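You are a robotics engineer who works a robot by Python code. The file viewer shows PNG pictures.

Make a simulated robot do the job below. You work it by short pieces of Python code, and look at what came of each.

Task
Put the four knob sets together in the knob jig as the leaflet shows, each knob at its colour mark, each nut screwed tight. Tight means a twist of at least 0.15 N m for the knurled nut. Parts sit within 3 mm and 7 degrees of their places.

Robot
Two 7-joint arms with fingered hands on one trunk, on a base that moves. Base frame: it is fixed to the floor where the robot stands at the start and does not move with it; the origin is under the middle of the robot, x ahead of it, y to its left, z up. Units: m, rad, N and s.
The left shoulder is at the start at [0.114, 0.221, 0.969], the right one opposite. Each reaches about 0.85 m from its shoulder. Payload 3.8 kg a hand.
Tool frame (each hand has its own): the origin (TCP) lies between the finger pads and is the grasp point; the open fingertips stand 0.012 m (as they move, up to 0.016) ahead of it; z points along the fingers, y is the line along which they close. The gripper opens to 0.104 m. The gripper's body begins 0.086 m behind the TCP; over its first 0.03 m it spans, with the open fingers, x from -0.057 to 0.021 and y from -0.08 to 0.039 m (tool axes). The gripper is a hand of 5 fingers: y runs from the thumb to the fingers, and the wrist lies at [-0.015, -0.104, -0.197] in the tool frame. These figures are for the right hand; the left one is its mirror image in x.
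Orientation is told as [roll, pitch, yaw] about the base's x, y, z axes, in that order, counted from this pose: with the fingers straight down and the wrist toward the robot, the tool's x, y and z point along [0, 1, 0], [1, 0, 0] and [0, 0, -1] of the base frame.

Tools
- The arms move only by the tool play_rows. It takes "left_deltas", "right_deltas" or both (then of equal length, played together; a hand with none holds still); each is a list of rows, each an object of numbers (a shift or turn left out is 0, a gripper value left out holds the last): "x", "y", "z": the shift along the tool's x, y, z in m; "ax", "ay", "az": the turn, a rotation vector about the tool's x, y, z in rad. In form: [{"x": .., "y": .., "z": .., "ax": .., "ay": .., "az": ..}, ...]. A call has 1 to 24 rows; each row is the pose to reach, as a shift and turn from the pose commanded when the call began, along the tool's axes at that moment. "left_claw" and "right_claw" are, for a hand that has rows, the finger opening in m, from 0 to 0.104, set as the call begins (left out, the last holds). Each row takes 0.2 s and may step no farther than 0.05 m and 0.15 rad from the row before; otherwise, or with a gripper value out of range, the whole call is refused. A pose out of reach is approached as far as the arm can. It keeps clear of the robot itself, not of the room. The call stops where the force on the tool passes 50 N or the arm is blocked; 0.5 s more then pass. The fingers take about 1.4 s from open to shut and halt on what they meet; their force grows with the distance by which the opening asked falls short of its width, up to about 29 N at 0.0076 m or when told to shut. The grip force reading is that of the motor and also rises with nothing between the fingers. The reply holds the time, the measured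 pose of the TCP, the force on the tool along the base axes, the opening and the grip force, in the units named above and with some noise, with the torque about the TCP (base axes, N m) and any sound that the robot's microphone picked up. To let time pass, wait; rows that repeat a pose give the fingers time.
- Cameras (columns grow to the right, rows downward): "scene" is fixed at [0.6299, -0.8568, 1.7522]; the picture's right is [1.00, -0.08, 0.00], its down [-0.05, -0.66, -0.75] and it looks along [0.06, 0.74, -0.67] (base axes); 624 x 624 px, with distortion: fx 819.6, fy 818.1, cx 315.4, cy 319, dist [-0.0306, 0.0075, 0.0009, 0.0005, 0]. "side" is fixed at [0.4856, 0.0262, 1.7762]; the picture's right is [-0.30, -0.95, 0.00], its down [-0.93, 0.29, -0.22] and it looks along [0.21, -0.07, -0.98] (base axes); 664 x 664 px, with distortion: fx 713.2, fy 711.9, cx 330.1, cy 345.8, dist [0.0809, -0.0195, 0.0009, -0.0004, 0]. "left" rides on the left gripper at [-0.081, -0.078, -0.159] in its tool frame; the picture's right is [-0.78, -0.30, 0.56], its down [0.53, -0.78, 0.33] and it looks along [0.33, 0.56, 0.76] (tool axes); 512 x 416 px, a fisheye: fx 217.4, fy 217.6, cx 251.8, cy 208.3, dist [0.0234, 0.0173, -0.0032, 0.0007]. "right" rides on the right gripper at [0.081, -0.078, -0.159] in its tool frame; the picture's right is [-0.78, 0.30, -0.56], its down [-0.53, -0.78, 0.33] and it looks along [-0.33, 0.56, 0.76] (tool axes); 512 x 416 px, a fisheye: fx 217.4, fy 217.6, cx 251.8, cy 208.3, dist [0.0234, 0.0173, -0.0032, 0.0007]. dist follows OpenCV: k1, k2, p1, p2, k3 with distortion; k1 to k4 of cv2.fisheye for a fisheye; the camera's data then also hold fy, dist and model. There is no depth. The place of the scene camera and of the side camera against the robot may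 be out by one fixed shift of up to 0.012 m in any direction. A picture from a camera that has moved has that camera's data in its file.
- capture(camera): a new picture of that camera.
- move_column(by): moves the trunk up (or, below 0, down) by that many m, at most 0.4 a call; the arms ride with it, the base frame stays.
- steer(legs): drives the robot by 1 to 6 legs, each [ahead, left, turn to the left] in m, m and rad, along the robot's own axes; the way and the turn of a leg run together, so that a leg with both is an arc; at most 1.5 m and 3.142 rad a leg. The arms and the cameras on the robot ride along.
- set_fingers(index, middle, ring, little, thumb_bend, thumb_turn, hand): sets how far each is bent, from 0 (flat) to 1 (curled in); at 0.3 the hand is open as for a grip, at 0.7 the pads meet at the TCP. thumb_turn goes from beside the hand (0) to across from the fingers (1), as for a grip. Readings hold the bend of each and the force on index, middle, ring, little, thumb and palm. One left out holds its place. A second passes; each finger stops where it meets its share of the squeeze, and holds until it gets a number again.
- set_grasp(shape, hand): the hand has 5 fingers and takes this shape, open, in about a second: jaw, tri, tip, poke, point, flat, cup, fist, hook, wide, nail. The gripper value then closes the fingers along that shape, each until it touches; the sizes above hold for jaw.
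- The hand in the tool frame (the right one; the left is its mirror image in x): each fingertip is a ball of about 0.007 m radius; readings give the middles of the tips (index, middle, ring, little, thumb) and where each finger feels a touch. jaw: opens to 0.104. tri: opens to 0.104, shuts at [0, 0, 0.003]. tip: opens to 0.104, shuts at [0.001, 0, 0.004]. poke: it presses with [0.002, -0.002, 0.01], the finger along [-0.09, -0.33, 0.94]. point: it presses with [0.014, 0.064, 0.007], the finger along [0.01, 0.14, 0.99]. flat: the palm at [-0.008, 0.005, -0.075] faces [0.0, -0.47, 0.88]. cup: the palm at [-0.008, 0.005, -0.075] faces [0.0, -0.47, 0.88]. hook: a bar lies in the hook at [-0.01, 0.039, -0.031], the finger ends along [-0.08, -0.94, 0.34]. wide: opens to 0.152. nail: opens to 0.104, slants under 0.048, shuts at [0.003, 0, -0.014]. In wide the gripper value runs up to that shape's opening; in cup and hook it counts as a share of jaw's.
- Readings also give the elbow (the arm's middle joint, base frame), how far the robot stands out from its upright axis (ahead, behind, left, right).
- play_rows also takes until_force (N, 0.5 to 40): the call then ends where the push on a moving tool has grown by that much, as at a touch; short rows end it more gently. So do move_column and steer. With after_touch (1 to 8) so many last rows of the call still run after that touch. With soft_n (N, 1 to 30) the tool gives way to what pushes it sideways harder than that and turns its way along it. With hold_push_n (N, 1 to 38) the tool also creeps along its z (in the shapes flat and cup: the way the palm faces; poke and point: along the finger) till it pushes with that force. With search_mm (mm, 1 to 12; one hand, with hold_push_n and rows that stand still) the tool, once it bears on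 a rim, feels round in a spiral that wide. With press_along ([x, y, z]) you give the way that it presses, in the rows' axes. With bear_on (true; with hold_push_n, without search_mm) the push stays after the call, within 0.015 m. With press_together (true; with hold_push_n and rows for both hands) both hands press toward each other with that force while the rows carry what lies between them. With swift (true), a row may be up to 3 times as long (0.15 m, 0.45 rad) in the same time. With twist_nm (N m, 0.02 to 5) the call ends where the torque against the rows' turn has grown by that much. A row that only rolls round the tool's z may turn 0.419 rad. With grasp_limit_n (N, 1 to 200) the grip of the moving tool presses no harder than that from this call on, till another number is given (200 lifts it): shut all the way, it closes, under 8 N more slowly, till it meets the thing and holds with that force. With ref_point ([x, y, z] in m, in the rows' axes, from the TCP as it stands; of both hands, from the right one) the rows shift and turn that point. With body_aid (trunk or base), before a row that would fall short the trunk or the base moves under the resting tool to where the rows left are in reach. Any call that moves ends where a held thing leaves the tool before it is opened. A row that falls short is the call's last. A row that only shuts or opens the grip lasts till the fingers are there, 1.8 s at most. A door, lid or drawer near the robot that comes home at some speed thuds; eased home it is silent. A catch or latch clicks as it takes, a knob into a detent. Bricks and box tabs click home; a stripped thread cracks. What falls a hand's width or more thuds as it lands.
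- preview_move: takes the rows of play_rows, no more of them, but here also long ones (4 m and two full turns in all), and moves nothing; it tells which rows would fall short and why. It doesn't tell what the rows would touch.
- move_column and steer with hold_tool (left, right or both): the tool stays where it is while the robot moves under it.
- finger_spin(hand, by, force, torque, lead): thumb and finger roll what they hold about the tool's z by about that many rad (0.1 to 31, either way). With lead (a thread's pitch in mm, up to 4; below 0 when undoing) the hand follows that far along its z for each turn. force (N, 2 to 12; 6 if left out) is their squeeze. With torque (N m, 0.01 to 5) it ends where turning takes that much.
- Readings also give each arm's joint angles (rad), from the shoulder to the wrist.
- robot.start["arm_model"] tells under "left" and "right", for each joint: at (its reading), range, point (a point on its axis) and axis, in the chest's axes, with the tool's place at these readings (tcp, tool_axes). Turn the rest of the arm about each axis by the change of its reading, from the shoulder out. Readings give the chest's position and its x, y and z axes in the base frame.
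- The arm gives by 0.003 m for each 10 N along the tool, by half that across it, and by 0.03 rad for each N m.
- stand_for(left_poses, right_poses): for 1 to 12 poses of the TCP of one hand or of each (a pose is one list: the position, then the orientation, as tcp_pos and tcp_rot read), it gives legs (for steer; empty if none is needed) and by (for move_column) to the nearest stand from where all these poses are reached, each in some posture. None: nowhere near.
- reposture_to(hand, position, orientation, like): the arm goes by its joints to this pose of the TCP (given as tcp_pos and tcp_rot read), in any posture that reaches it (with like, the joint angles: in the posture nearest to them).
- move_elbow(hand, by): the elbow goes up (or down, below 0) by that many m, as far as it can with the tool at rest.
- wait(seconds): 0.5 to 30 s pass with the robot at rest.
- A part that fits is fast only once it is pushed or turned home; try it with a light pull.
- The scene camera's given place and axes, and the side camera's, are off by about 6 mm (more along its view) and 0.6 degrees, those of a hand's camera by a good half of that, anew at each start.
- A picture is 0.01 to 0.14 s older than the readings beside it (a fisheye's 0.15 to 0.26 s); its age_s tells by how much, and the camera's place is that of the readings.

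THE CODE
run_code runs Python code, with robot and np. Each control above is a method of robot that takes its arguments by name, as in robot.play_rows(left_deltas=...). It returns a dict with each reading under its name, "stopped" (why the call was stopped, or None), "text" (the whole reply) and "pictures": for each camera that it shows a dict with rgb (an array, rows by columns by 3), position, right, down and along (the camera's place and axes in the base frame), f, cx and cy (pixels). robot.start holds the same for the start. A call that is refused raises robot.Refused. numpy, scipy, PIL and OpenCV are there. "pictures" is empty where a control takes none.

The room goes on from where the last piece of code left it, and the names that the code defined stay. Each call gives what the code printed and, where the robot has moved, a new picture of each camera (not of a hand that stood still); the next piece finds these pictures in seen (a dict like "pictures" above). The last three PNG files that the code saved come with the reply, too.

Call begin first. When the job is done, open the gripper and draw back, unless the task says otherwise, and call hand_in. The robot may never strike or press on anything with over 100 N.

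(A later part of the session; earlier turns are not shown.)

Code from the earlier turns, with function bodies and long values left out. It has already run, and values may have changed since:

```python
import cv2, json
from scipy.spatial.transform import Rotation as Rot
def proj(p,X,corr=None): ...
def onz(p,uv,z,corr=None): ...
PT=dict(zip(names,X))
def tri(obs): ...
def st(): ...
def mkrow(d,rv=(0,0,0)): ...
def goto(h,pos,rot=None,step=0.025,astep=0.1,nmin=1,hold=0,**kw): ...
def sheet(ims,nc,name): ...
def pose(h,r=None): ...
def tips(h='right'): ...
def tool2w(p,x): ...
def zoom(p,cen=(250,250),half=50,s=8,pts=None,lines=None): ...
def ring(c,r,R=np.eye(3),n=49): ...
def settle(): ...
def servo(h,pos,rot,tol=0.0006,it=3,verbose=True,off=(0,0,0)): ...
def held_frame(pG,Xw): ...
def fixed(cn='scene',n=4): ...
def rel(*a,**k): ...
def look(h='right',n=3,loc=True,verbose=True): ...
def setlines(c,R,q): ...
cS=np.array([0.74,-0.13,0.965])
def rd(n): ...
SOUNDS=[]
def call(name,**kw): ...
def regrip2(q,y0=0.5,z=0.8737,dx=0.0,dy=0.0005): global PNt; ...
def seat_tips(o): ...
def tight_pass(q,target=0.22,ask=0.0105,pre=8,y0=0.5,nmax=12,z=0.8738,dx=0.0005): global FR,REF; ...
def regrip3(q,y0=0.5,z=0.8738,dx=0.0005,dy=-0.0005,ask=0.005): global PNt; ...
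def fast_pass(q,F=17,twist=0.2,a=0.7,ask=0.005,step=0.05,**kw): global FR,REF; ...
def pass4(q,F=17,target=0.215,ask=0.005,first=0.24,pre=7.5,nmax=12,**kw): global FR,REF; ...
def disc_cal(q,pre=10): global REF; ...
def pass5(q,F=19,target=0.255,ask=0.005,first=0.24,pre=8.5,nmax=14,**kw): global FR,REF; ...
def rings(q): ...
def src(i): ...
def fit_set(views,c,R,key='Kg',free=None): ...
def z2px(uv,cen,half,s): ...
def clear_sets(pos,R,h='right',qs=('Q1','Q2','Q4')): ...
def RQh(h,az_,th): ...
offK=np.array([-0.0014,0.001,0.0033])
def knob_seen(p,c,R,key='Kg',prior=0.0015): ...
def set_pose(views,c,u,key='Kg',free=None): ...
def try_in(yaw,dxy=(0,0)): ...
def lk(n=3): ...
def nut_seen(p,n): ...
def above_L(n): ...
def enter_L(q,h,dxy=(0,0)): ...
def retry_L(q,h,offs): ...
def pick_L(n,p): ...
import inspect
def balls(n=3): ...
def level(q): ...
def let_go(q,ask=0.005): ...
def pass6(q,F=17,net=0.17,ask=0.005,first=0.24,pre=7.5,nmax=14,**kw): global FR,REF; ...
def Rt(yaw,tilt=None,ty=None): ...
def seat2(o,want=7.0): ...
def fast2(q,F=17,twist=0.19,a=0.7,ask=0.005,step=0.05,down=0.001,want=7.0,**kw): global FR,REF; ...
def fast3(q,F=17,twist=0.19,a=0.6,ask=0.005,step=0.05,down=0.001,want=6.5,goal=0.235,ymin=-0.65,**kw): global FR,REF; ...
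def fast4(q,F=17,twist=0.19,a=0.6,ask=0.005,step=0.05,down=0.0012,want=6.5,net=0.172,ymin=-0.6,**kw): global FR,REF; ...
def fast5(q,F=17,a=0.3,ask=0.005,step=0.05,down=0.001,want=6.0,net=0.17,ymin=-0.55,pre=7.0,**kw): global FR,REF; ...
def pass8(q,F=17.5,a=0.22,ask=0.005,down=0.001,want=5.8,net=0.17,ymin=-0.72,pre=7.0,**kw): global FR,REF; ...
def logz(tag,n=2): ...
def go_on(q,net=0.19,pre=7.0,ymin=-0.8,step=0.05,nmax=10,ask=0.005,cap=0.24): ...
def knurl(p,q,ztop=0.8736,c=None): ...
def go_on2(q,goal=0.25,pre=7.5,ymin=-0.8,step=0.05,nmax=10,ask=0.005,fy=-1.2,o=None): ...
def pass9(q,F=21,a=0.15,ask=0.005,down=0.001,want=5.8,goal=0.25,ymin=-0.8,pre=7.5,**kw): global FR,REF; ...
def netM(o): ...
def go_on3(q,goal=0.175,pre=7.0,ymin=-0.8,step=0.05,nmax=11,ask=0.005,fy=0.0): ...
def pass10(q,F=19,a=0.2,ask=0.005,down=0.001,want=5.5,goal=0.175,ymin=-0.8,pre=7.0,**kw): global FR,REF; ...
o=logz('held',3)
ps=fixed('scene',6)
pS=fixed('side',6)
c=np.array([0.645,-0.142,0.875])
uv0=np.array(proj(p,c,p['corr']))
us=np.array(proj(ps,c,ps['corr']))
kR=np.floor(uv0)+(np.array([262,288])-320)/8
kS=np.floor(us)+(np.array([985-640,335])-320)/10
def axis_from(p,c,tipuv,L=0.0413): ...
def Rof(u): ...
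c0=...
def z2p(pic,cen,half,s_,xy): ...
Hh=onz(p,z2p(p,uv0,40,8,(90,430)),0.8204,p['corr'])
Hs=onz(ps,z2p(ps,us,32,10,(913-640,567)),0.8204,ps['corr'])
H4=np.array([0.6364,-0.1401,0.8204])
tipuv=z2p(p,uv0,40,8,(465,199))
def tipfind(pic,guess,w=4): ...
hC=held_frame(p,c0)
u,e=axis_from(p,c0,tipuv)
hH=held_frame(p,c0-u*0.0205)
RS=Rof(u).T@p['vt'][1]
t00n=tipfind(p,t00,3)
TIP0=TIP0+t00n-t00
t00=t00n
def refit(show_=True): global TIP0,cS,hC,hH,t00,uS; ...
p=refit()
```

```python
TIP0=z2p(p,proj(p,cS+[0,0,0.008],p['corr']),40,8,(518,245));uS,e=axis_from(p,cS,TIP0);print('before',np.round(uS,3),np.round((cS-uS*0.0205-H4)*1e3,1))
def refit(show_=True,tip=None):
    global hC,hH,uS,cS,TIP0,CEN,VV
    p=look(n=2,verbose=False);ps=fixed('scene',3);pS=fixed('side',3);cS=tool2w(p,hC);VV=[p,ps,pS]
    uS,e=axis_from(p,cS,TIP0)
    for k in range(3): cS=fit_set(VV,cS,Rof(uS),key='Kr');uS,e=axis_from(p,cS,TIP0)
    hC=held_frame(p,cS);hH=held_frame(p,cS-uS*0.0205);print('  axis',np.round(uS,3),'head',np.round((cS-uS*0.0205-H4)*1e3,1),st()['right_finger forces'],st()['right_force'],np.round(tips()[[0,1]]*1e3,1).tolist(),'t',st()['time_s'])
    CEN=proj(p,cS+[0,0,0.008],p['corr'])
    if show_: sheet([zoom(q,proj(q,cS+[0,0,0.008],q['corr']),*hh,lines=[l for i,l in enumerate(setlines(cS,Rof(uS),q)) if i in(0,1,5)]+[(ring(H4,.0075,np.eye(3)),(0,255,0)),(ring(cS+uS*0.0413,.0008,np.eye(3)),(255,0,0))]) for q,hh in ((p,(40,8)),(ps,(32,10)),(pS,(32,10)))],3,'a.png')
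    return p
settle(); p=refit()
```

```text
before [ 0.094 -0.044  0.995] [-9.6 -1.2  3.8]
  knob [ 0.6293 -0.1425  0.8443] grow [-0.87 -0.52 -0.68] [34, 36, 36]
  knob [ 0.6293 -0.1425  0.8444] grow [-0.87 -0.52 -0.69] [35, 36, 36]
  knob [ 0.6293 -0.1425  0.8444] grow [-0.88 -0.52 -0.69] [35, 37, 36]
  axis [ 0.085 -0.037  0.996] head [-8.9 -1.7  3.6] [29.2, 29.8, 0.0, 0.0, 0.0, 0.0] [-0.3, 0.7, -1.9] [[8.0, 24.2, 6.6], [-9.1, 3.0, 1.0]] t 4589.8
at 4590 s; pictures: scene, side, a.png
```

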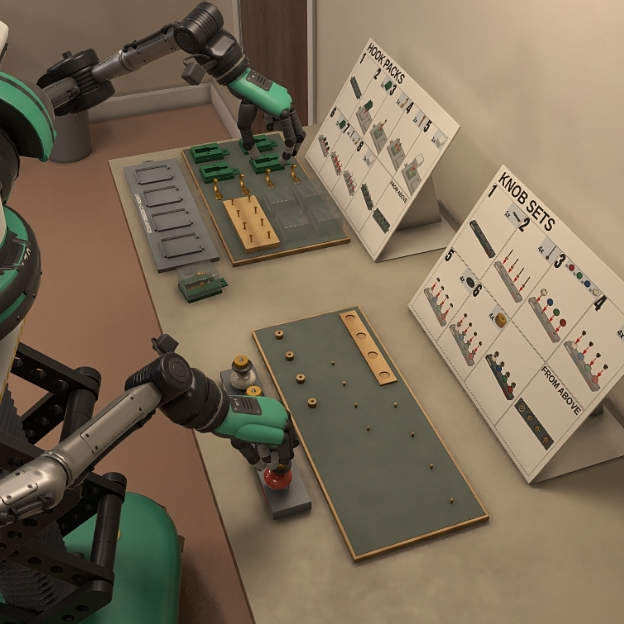

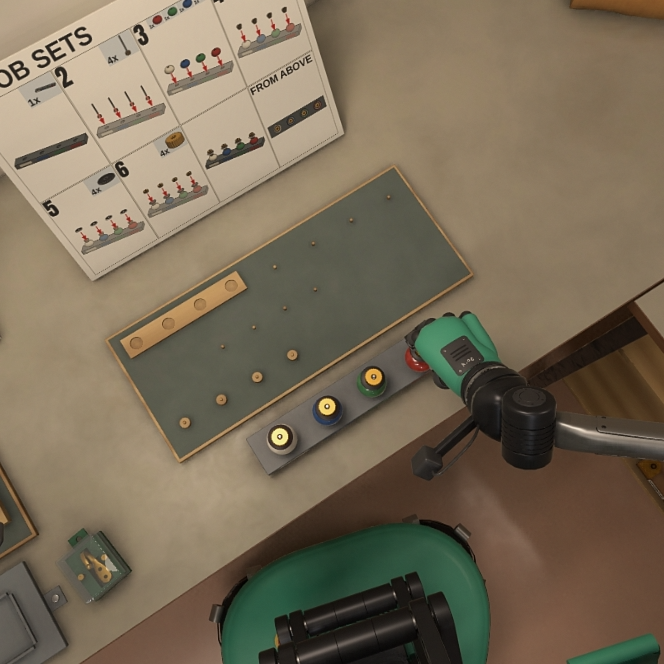

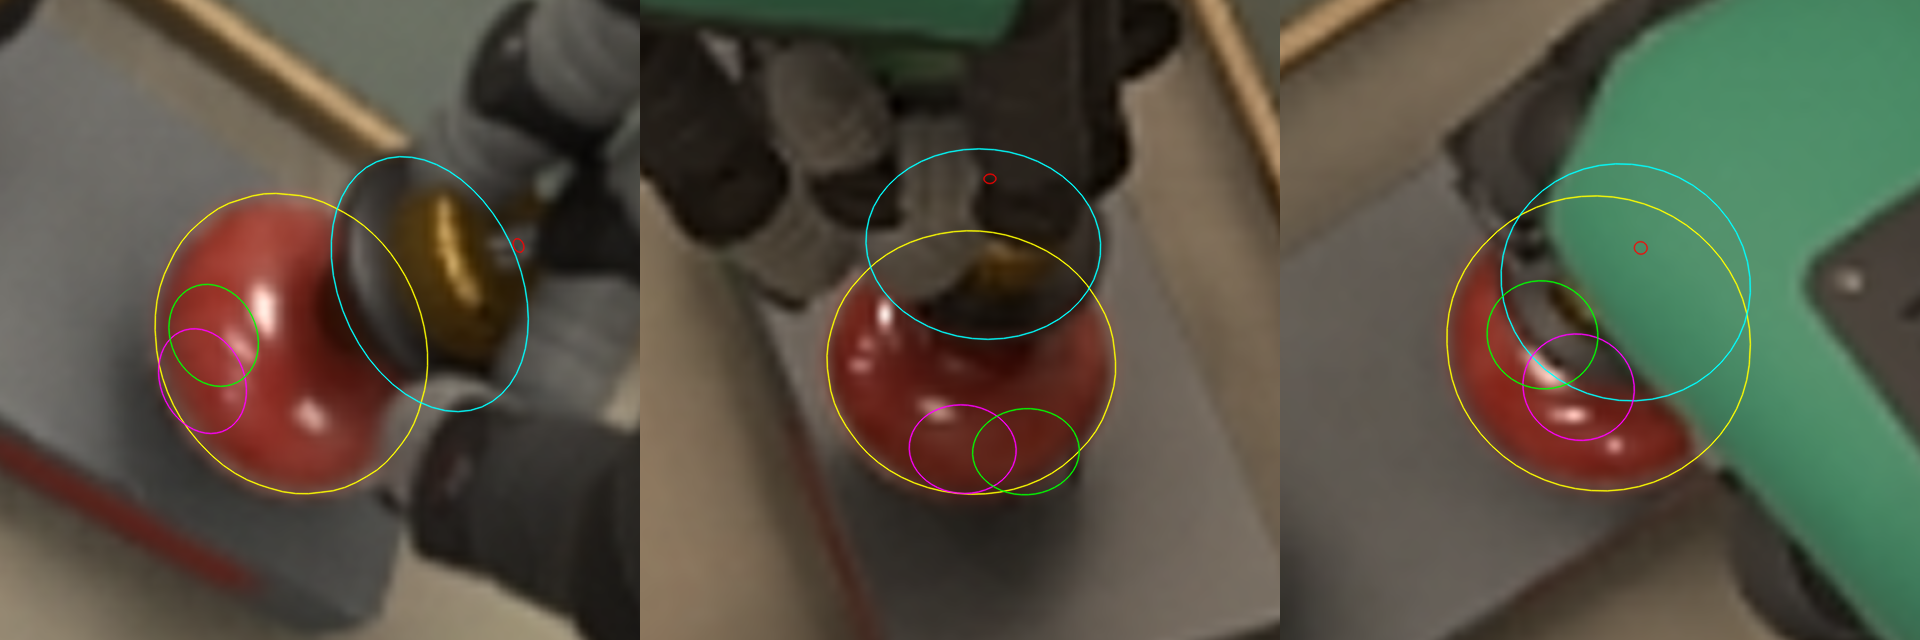

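```python
RS=Rof(uS).T@p['vt'][1];tgt=H4+[0.0003,0,0.0030];rv=Rot.from_matrix(RS@p['vt'][1].T).as_rotvec()
r=rel('right',tgt-RS@hH-p['vt'][0],n=4,rv=rv,hold=1); p=refit()
```

```text
knob [ 0.6403 -0.138   0.8436] grow [-0.6  -0.61 -0.63] [35, 37, 26]
  knob [ 0.6403 -0.138   0.8437] grow [-0.62 -0.64 -0.6 ] [35, 38, 26]
  knob [ 0.6403 -0.138   0.8437] grow [-0.62 -0.64 -0.6 ] [35, 38, 26]
  axis [-0.026 -0.048  0.998] head [4.4 3.1 2.8] [36.9, 38.5, 0.0, 0.0, 0.1, 0.0] [-1.1, 0.5, -1.1] [[12.2, 21.7, 7.3], [-9.3, 7.8, 3.1]] t 4591.5
at 4592 s; pictures: scene, right, side, a.png
```

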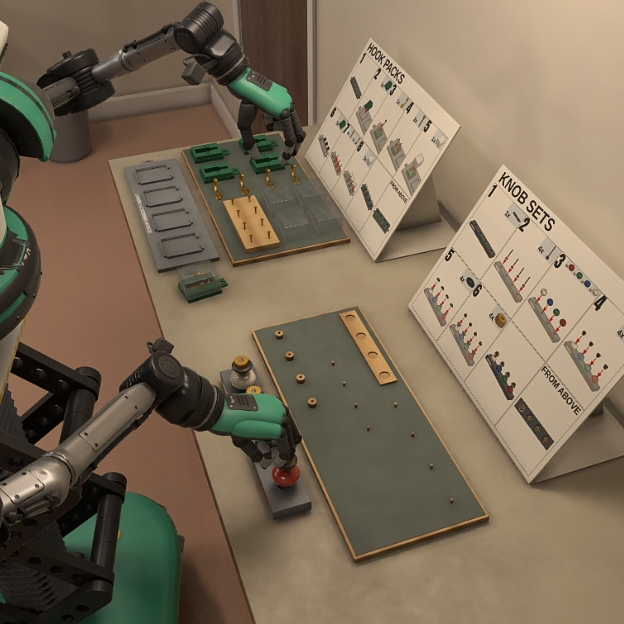

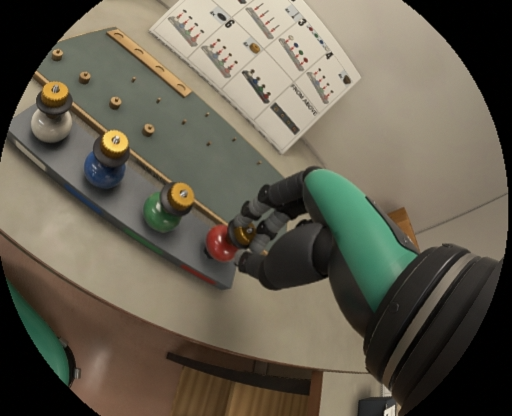

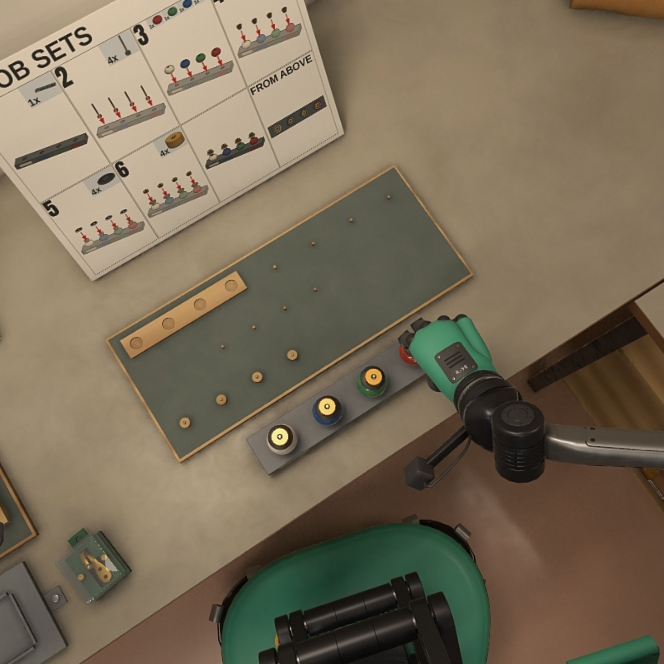

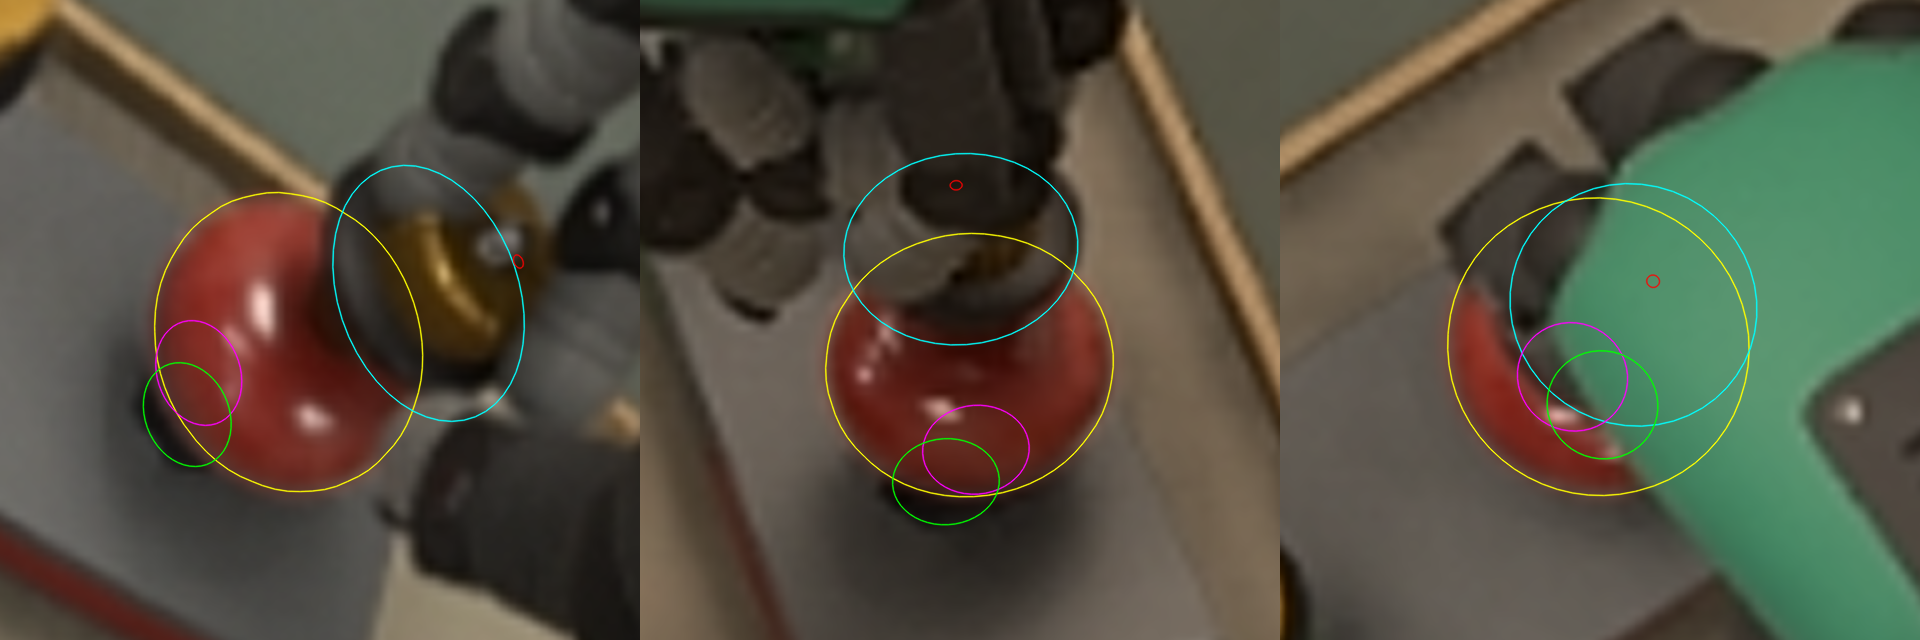

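```python
TIPA=TIP0.copy();TIPB=z2p(p,CEN,40,8,(506,243));uB,e=axis_from(p,cS,TIPB);print('B',np.round(uB,3),np.round((cS-uB*0.0205-H4)*1e3,1))
ax=pose('right')[1].T@np.array([0,0,-1.])
r=call('play_rows',right_deltas=[mkrow(ax*0.0002*(i+1)) for i in range(3)]+[mkrow(ax*(0.0006+0.0009*(i+1))) for i in range(10)],until_force=2.0);print(r['stopped'],r['right_force'])
def state(): 
    T=tips();return 'A' if T[0,1]-T[1,1]>0.0175 else 'B'
print(state()); TIP0=TIPA if state()=='A' else TIPB; p=refit()
```

```text
B [-0.016  0.013  1.   ] [4.2 1.9 2.8]
stopped in row 7 (right hand): the force on the tool changed by as much as was asked; the commanded pose now lies on the row's line, as far along as the tool got [1.8, -0.4, 4.7]
B
  knob [ 0.6374 -0.1341  0.851 ] grow [-0.9  -0.31 -0.22] [13, 11, 5]
  knob [ 0.6375 -0.1338  0.8506] grow [-0.99 -0.33 -0.16] [13, 12, 6]
  knob [ 0.6371 -0.134   0.8513] grow [-0.97 -0.21 -0.14] [15, 9, 6]
  axis [-0.074 -0.025  0.997] head [ 2.2  6.6 10.5] [0.0, 5.0, 0.1, 0.0, 0.0, 0.1] [1.8, -0.4, 4.7] [[4.6, -4.6, -2.0], [-1.9, 38.6, 9.8]] t 4593.4
at 4595 s; pictures: scene, side, a.png
```

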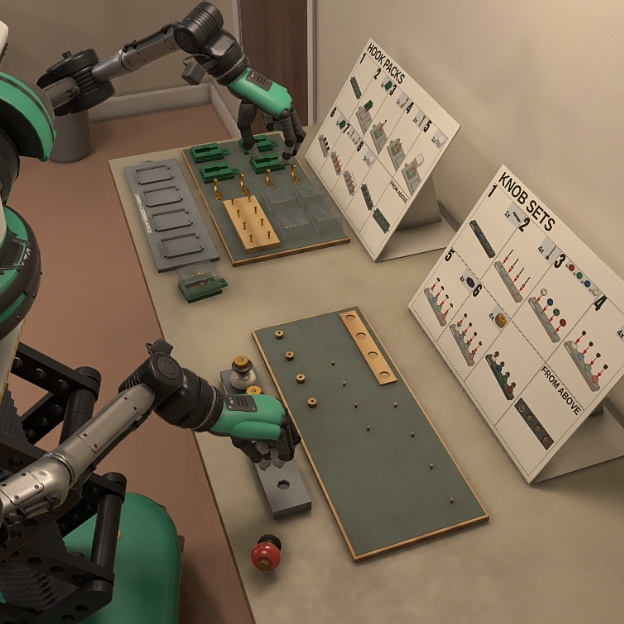

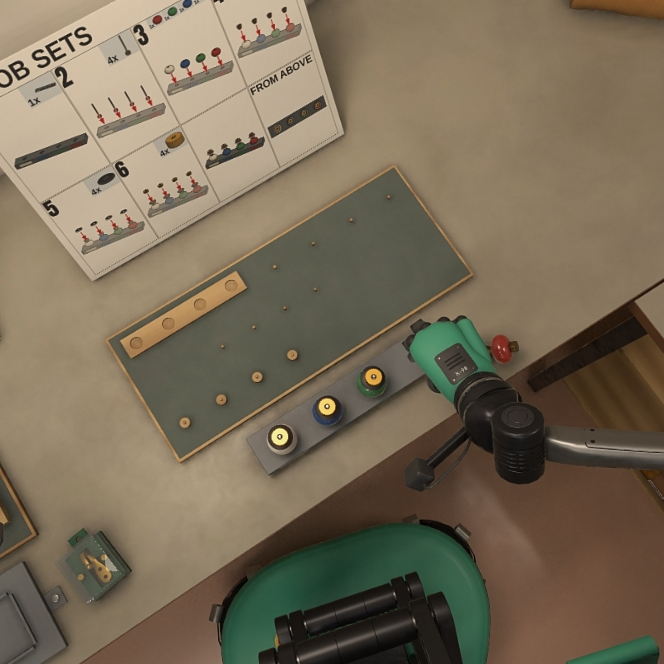

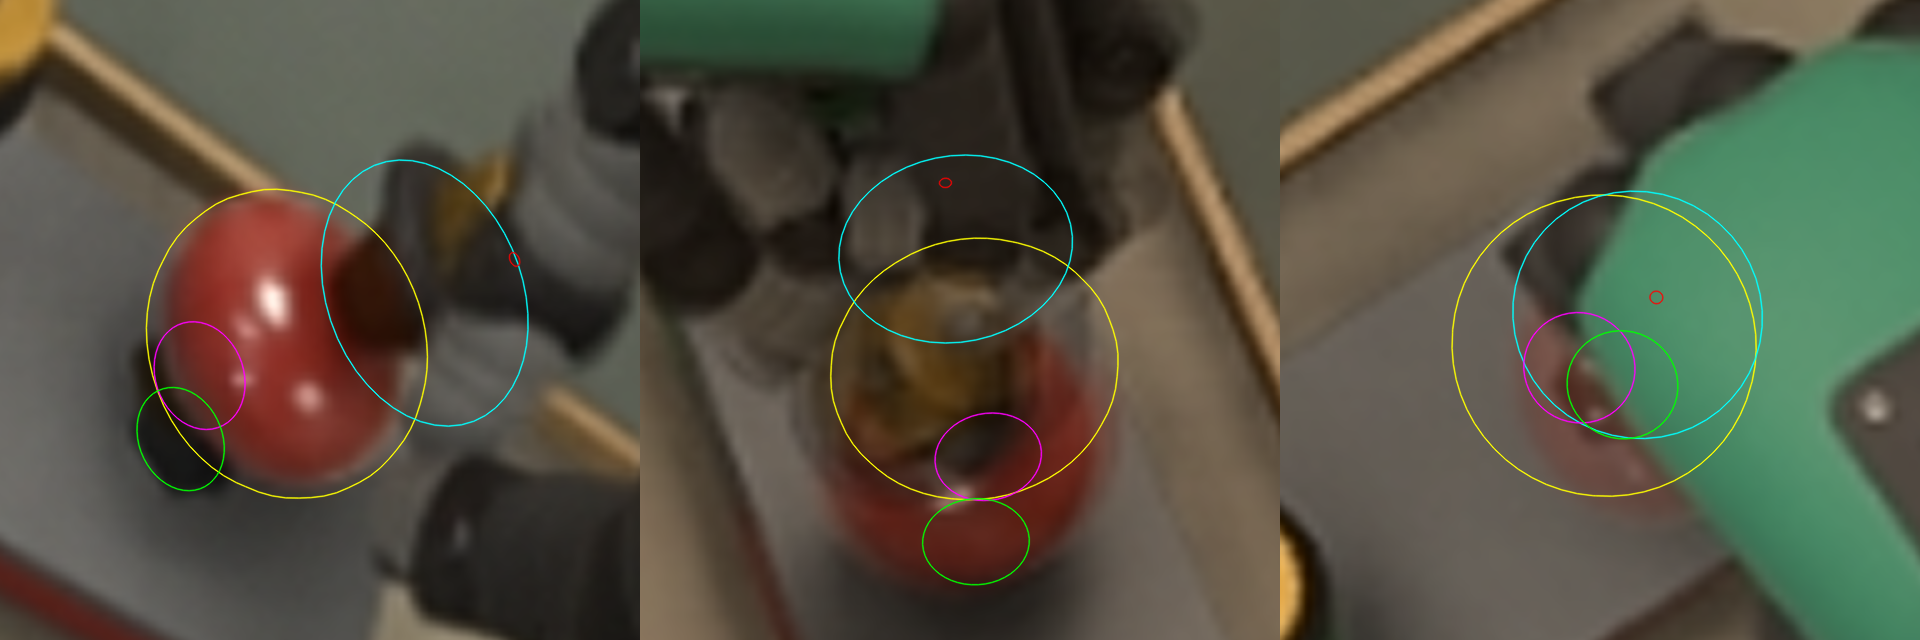

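```python
s=settle();rel('right',[0,0,0.05],n=3,right_claw=0.06);goto('right',(0.70,-0.27,0.97),[0,0,0.3],step=0.03,astep=0.12);s=settle();print(s['right_finger forces'],SOUNDS)
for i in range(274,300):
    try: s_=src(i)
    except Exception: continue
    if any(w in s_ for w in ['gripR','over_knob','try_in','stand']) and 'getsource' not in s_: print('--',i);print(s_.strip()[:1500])
```

```text
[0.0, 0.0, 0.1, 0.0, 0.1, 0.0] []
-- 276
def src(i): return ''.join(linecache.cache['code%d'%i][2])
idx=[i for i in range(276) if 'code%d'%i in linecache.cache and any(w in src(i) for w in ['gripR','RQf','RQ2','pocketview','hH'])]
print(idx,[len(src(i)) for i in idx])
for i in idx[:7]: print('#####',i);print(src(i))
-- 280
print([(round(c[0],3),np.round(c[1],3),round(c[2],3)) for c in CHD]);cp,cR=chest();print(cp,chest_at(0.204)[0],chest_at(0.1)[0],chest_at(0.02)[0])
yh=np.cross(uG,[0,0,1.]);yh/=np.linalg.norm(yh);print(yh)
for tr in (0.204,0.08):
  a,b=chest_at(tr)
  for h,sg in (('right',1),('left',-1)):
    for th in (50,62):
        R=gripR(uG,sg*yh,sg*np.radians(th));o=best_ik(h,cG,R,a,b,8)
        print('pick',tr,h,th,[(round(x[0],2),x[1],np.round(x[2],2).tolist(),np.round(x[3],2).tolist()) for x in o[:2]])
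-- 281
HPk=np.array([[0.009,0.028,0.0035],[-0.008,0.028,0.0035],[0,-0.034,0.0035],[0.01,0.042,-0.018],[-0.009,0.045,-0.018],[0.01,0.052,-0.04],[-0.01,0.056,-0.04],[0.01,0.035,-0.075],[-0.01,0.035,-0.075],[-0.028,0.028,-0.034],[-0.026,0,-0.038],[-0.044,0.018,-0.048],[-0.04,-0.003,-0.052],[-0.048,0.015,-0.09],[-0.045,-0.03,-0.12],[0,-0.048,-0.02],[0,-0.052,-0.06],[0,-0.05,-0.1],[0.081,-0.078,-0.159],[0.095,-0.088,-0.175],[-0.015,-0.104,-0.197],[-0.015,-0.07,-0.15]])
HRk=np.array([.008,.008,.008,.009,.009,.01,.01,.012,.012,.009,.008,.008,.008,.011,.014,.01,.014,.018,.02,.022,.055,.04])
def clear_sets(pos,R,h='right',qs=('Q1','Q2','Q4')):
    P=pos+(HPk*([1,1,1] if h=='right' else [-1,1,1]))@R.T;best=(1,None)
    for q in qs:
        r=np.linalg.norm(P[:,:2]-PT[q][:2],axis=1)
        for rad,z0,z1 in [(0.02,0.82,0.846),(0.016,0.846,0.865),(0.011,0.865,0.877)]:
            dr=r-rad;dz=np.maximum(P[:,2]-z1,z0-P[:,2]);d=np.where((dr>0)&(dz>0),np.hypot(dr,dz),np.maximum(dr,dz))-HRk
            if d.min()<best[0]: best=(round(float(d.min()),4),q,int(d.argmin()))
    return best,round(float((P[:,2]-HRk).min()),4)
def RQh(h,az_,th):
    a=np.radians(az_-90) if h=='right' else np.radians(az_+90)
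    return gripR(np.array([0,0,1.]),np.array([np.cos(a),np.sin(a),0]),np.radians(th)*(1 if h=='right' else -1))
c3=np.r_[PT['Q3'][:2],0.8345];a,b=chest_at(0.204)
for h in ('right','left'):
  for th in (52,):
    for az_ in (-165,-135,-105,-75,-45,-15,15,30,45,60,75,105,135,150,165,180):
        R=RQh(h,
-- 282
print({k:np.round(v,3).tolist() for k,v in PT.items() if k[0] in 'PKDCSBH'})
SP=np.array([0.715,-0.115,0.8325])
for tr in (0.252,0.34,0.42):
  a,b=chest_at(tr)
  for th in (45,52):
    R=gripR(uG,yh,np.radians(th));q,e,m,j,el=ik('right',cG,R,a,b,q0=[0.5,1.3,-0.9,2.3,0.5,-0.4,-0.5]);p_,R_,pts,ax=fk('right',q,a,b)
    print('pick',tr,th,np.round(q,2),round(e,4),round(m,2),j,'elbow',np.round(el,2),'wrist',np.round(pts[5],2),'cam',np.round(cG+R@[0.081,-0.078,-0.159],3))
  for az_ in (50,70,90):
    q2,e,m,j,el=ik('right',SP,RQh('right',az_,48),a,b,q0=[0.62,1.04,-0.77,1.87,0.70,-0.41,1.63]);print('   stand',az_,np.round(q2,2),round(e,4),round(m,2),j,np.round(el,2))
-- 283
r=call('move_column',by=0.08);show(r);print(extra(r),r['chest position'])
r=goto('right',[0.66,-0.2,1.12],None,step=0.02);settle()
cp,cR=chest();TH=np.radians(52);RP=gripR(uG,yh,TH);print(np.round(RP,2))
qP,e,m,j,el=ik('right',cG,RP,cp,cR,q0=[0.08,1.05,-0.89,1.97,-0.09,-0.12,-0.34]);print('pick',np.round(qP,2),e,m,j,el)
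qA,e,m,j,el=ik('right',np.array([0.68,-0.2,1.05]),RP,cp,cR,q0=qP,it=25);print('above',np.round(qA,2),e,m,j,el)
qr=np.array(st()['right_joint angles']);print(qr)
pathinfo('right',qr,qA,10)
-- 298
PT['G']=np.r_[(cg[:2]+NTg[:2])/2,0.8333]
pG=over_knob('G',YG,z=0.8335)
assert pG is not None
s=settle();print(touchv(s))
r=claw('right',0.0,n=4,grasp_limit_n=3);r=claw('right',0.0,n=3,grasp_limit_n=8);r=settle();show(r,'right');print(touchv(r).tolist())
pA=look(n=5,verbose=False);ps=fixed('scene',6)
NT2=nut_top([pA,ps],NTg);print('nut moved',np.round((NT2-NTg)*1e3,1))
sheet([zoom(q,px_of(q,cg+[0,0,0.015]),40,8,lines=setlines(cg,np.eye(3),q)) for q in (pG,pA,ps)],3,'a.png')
at 4599 s; pictures: scene, right, side
```

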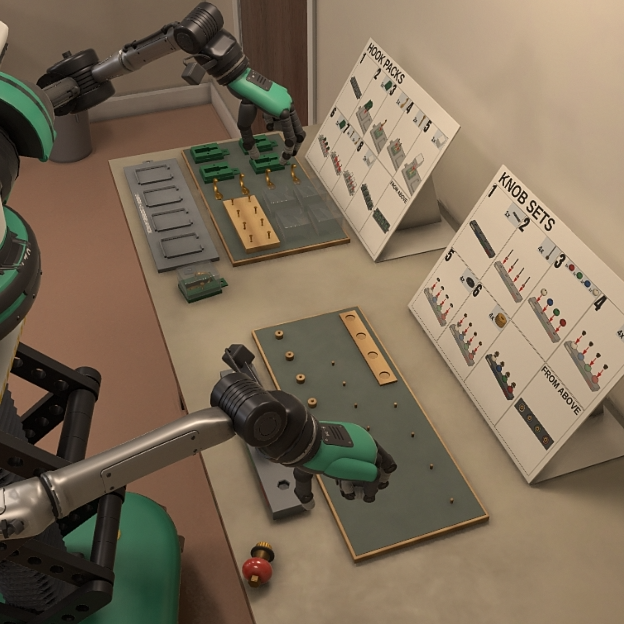

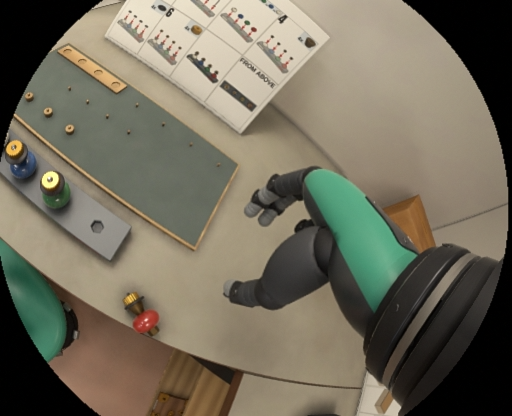

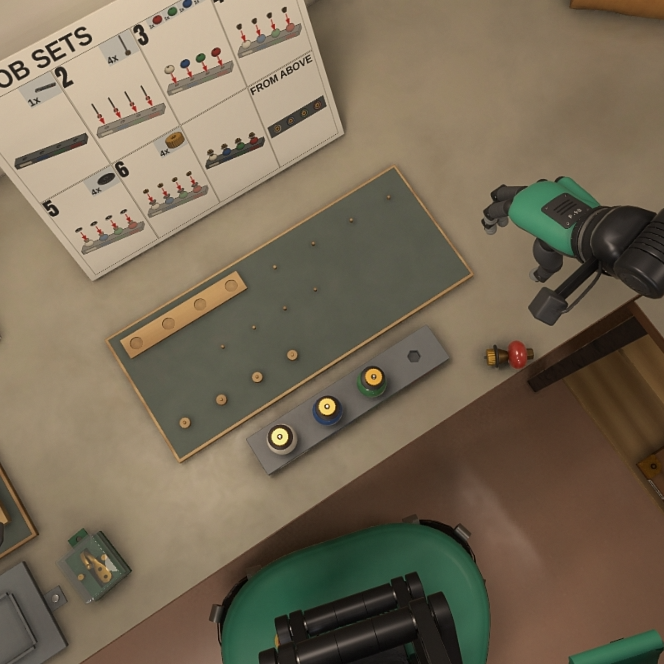

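```python
def redc(pic,box):
    im=pic['rgb'].astype(float);m=(im[...,0]>1.9*im[...,1])&(im[...,0]>1.9*im[...,2])&(im[...,0]>70);M=np.zeros_like(m);M[box[1]:box[3],box[0]:box[2]]=1;Y,X=np.nonzero(m&M);return np.array([X.mean(),Y.mean()]),len(X)
bx=(455,300,560,372);a_=redc(seen['side'],bx);b_=redc(robot.capture(camera='side')['pictures']['side'],bx);print(a_,b_)
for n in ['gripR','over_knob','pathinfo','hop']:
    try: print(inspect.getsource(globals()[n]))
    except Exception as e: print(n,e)
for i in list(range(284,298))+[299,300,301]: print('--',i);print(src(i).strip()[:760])
```

```text
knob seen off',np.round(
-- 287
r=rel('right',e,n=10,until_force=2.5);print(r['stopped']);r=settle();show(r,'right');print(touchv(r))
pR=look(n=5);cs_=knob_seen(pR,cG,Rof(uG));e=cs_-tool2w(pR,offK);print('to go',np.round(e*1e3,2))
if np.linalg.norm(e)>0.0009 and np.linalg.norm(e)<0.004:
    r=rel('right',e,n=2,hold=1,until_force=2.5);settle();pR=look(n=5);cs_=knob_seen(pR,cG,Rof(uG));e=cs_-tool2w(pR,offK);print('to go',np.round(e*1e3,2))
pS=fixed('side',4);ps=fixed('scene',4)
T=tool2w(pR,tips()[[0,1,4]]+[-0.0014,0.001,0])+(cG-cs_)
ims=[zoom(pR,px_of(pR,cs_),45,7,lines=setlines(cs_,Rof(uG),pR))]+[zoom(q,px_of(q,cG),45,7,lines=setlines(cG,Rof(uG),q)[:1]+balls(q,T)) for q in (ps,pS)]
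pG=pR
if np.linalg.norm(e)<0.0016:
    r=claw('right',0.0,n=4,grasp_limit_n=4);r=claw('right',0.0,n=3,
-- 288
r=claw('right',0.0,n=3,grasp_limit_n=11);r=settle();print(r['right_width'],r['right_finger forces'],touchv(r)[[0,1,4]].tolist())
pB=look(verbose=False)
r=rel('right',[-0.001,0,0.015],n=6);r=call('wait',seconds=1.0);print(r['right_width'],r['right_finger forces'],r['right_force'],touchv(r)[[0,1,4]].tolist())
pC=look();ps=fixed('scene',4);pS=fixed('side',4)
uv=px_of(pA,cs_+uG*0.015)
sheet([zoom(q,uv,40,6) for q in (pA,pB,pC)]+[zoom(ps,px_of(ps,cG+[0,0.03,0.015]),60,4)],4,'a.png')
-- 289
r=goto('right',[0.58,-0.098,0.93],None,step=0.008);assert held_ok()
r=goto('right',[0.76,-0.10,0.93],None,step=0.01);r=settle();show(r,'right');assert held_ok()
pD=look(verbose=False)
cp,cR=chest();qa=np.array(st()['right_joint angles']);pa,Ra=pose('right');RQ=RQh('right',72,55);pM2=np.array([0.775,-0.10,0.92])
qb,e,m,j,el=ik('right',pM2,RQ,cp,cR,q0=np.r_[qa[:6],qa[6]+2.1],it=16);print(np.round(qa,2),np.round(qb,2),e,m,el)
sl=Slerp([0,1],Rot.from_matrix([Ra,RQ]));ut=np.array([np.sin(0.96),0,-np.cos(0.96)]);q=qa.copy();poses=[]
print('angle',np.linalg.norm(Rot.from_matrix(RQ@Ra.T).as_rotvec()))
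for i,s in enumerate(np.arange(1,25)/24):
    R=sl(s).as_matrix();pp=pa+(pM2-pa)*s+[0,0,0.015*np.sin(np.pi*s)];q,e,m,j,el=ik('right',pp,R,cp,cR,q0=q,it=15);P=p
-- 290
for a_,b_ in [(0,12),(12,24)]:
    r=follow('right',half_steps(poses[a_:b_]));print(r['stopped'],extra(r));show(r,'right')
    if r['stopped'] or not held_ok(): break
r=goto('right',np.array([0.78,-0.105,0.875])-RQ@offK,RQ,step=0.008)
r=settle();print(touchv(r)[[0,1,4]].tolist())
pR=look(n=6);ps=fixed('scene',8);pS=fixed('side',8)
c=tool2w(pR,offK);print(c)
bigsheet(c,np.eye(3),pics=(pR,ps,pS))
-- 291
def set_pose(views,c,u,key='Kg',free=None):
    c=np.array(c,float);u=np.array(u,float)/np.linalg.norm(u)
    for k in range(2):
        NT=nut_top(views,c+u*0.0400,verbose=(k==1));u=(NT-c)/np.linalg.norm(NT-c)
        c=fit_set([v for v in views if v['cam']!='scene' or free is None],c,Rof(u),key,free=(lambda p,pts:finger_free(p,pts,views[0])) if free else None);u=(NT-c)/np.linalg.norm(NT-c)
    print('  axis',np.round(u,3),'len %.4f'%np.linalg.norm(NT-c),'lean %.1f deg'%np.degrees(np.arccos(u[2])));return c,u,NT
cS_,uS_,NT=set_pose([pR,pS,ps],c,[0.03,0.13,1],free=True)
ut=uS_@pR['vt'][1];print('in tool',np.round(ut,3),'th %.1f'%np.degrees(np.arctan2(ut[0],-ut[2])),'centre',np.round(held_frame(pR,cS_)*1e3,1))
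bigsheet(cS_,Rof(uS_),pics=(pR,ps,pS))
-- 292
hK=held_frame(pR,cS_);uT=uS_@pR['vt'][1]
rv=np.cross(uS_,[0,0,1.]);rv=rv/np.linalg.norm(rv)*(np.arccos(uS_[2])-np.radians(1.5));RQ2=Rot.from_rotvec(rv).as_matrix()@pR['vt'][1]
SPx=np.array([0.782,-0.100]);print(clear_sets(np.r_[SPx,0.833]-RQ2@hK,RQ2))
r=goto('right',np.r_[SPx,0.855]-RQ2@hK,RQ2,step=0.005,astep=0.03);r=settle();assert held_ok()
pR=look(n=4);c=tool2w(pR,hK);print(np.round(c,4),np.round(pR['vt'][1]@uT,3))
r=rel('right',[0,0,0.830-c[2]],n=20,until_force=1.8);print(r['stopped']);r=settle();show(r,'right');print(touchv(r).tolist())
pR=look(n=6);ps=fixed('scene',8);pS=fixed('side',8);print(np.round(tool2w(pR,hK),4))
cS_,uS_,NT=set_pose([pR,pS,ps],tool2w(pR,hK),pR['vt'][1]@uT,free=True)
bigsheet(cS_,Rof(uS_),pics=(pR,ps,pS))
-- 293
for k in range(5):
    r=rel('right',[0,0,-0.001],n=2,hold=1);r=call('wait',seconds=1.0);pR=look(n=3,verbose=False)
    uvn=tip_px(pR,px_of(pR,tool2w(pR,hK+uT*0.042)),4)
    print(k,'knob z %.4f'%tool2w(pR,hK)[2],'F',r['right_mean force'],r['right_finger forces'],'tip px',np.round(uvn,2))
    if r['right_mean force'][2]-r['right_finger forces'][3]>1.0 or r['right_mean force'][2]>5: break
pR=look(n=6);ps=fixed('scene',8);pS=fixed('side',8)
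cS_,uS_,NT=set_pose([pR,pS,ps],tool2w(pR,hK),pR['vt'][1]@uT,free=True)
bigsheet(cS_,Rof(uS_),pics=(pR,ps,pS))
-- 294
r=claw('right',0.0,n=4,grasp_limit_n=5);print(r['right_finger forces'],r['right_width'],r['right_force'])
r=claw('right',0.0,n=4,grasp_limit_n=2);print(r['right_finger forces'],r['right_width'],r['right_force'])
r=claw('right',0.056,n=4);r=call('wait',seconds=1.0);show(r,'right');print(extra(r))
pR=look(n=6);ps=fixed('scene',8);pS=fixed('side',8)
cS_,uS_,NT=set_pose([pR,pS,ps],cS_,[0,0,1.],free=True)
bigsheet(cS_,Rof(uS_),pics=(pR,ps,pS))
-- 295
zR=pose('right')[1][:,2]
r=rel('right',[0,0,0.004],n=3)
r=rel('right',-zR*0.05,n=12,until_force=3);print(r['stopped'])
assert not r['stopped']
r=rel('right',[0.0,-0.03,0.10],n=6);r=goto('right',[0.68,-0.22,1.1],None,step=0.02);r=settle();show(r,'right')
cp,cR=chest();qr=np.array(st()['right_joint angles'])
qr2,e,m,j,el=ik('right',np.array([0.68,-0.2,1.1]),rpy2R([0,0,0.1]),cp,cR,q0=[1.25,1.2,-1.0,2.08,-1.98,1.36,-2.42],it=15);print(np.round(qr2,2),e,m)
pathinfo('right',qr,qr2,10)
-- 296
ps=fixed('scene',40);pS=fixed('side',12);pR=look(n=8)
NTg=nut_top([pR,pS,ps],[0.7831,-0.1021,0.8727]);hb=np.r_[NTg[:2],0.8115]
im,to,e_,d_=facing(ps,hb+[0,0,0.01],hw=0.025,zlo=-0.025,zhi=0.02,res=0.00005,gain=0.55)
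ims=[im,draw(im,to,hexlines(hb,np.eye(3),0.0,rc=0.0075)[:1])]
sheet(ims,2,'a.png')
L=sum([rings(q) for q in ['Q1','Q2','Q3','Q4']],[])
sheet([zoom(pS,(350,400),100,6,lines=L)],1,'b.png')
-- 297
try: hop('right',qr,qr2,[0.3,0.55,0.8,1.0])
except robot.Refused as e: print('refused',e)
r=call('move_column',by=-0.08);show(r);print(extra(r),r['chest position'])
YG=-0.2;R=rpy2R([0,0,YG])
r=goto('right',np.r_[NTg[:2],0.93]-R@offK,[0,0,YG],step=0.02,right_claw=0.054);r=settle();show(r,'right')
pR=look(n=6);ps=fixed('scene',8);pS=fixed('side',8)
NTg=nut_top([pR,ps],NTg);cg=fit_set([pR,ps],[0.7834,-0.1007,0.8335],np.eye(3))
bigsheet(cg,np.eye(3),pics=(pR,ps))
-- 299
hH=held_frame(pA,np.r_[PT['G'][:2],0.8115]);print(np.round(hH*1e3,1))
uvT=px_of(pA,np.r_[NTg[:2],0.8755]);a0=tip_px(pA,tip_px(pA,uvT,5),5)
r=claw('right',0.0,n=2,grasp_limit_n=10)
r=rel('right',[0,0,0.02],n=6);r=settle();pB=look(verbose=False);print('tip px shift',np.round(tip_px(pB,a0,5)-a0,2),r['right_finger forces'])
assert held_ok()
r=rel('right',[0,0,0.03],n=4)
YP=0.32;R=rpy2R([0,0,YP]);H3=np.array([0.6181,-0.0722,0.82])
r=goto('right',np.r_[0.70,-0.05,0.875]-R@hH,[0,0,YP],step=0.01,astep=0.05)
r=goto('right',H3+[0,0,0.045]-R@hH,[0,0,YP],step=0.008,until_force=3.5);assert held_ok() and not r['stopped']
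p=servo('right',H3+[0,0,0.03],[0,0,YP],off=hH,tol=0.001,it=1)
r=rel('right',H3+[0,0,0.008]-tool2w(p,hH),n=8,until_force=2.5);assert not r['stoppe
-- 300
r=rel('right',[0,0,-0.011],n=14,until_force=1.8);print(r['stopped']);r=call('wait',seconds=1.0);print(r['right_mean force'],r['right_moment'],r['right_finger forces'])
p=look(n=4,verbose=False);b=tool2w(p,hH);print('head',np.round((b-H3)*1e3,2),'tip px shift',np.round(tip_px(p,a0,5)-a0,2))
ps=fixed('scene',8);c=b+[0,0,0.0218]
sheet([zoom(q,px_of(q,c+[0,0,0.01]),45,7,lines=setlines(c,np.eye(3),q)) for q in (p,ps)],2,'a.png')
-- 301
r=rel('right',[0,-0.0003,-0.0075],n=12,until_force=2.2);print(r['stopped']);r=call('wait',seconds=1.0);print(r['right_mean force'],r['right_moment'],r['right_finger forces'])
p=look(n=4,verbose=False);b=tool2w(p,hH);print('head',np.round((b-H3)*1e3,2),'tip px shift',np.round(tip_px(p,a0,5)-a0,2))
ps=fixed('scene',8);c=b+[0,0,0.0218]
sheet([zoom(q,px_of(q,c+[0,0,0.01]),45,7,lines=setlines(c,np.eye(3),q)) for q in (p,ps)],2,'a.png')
at 4599 s; pictures: none, as the robot has not moved
```

```python
print(a_, b_)
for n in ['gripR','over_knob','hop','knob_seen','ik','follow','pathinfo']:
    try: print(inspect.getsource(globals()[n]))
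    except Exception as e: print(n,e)
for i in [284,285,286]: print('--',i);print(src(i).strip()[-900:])
print(offK)
pR=look(n=3,verbose=False);ps=fixed('scene',4);pS=fixed('side',4)
cG=tri([(pS,redc(pS,bx)[0],pS['corr']),(ps,redc(ps,(220,530,300,610))[0],ps['corr']),(pR,redc(pR,(110,290,190,350))[0],pR['corr'])])
NTr=tri([(pS,np.array([486.5,357.]),pS['corr']),(pR,np.array([129.5,296.]),pR['corr'])]);uG=(NTr-cG)/np.linalg.norm(NTr-cG);print(cG,NTr,uG)
cG=fit_set([pR,ps,pS],cG,Rof(uG),key='Kr')
sheet([zoom(q,proj(q,cG+uG*0.01,q['corr']),40,8,lines=setlines(cG,Rof(uG),q)) for q in (pR,ps,pS)],3,'a.png')
```

```text
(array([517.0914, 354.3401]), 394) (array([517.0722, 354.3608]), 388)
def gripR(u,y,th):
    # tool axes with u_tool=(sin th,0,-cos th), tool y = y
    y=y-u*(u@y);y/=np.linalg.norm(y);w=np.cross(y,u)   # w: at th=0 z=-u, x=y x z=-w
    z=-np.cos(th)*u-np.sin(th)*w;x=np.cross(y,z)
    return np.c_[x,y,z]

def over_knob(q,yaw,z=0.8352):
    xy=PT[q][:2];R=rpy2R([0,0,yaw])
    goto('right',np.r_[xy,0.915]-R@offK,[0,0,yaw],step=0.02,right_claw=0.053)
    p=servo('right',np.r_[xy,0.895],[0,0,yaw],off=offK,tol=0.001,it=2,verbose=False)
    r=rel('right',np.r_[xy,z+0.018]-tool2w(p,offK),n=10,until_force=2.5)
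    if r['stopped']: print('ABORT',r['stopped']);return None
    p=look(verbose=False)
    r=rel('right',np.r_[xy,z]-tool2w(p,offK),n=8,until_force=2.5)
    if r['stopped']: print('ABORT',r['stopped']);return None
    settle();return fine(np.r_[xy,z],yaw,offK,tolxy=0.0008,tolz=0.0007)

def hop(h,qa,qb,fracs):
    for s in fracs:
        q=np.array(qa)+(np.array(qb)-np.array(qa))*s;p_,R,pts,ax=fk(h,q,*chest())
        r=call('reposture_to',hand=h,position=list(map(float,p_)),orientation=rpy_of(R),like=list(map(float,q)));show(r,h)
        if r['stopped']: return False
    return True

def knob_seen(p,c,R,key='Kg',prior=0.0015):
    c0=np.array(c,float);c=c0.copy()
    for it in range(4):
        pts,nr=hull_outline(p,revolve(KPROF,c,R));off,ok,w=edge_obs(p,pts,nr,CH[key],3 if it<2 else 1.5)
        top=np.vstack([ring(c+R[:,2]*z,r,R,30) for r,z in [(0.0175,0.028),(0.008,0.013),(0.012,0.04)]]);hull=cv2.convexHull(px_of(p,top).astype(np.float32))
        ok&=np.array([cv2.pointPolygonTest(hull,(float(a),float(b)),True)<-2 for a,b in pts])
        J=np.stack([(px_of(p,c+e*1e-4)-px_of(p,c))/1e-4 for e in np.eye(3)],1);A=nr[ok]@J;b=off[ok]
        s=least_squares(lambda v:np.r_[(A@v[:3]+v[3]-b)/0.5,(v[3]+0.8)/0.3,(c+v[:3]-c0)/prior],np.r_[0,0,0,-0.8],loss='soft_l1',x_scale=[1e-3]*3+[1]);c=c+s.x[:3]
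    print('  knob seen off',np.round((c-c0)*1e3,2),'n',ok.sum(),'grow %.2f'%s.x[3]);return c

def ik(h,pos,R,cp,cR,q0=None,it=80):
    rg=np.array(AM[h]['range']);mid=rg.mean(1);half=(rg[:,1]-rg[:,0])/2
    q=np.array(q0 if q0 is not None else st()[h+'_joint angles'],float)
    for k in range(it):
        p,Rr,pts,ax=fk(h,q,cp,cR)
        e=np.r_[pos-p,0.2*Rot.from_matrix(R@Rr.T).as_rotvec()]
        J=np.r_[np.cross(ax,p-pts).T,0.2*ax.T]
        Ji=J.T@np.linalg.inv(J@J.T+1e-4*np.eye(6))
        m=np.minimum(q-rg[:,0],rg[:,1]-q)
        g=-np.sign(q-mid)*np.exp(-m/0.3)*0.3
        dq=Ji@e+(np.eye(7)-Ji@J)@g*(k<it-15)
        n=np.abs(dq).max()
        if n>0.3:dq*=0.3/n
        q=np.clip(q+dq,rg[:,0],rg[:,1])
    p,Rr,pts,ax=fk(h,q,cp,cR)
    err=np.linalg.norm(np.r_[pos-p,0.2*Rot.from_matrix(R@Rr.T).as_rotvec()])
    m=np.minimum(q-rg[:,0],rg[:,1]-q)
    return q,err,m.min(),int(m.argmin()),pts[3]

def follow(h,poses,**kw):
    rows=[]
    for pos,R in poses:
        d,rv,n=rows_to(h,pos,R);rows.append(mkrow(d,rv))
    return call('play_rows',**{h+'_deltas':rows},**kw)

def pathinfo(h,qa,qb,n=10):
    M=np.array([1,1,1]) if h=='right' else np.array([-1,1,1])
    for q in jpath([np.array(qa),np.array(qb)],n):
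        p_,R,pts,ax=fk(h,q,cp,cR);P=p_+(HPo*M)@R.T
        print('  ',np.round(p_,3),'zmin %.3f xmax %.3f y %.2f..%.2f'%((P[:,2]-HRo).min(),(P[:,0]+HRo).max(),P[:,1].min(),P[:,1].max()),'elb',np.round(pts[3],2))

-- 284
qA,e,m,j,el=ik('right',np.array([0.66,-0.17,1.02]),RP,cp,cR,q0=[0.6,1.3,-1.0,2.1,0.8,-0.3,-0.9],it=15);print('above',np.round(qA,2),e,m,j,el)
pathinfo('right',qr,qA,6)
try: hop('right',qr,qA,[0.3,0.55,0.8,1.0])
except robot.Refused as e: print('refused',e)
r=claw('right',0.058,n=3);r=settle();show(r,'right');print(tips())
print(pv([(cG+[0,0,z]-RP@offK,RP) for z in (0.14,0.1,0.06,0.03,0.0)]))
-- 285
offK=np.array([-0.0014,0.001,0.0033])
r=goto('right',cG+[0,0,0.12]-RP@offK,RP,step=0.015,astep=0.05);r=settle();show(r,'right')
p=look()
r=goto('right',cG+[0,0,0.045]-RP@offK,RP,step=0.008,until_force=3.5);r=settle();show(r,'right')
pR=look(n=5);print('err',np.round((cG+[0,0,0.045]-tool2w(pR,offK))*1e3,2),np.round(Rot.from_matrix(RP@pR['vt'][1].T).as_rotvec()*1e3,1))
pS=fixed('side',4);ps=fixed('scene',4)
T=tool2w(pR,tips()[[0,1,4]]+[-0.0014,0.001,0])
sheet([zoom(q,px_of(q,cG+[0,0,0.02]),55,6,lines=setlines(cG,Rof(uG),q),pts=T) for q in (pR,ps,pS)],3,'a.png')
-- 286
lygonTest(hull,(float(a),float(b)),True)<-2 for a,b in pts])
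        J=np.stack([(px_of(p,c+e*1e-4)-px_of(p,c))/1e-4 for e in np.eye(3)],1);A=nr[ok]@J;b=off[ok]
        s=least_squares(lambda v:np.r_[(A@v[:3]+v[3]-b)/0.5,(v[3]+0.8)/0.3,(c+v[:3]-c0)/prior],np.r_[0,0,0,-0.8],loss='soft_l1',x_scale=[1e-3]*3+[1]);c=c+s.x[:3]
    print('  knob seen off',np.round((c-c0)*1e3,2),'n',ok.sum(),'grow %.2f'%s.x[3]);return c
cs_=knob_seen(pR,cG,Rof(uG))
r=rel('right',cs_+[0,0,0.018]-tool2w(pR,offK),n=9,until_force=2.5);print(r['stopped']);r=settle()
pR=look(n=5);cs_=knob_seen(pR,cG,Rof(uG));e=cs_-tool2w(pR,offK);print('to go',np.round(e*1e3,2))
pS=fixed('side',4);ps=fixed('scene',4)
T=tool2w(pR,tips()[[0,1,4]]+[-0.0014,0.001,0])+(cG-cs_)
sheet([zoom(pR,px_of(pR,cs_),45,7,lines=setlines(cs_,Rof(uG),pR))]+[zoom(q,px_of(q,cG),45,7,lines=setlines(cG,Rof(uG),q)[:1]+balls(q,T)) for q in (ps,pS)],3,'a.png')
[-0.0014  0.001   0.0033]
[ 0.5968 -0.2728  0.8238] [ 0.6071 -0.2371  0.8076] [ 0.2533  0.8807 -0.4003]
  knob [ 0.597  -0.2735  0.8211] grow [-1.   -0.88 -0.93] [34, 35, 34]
at 4599 s; pictures: a.png
```

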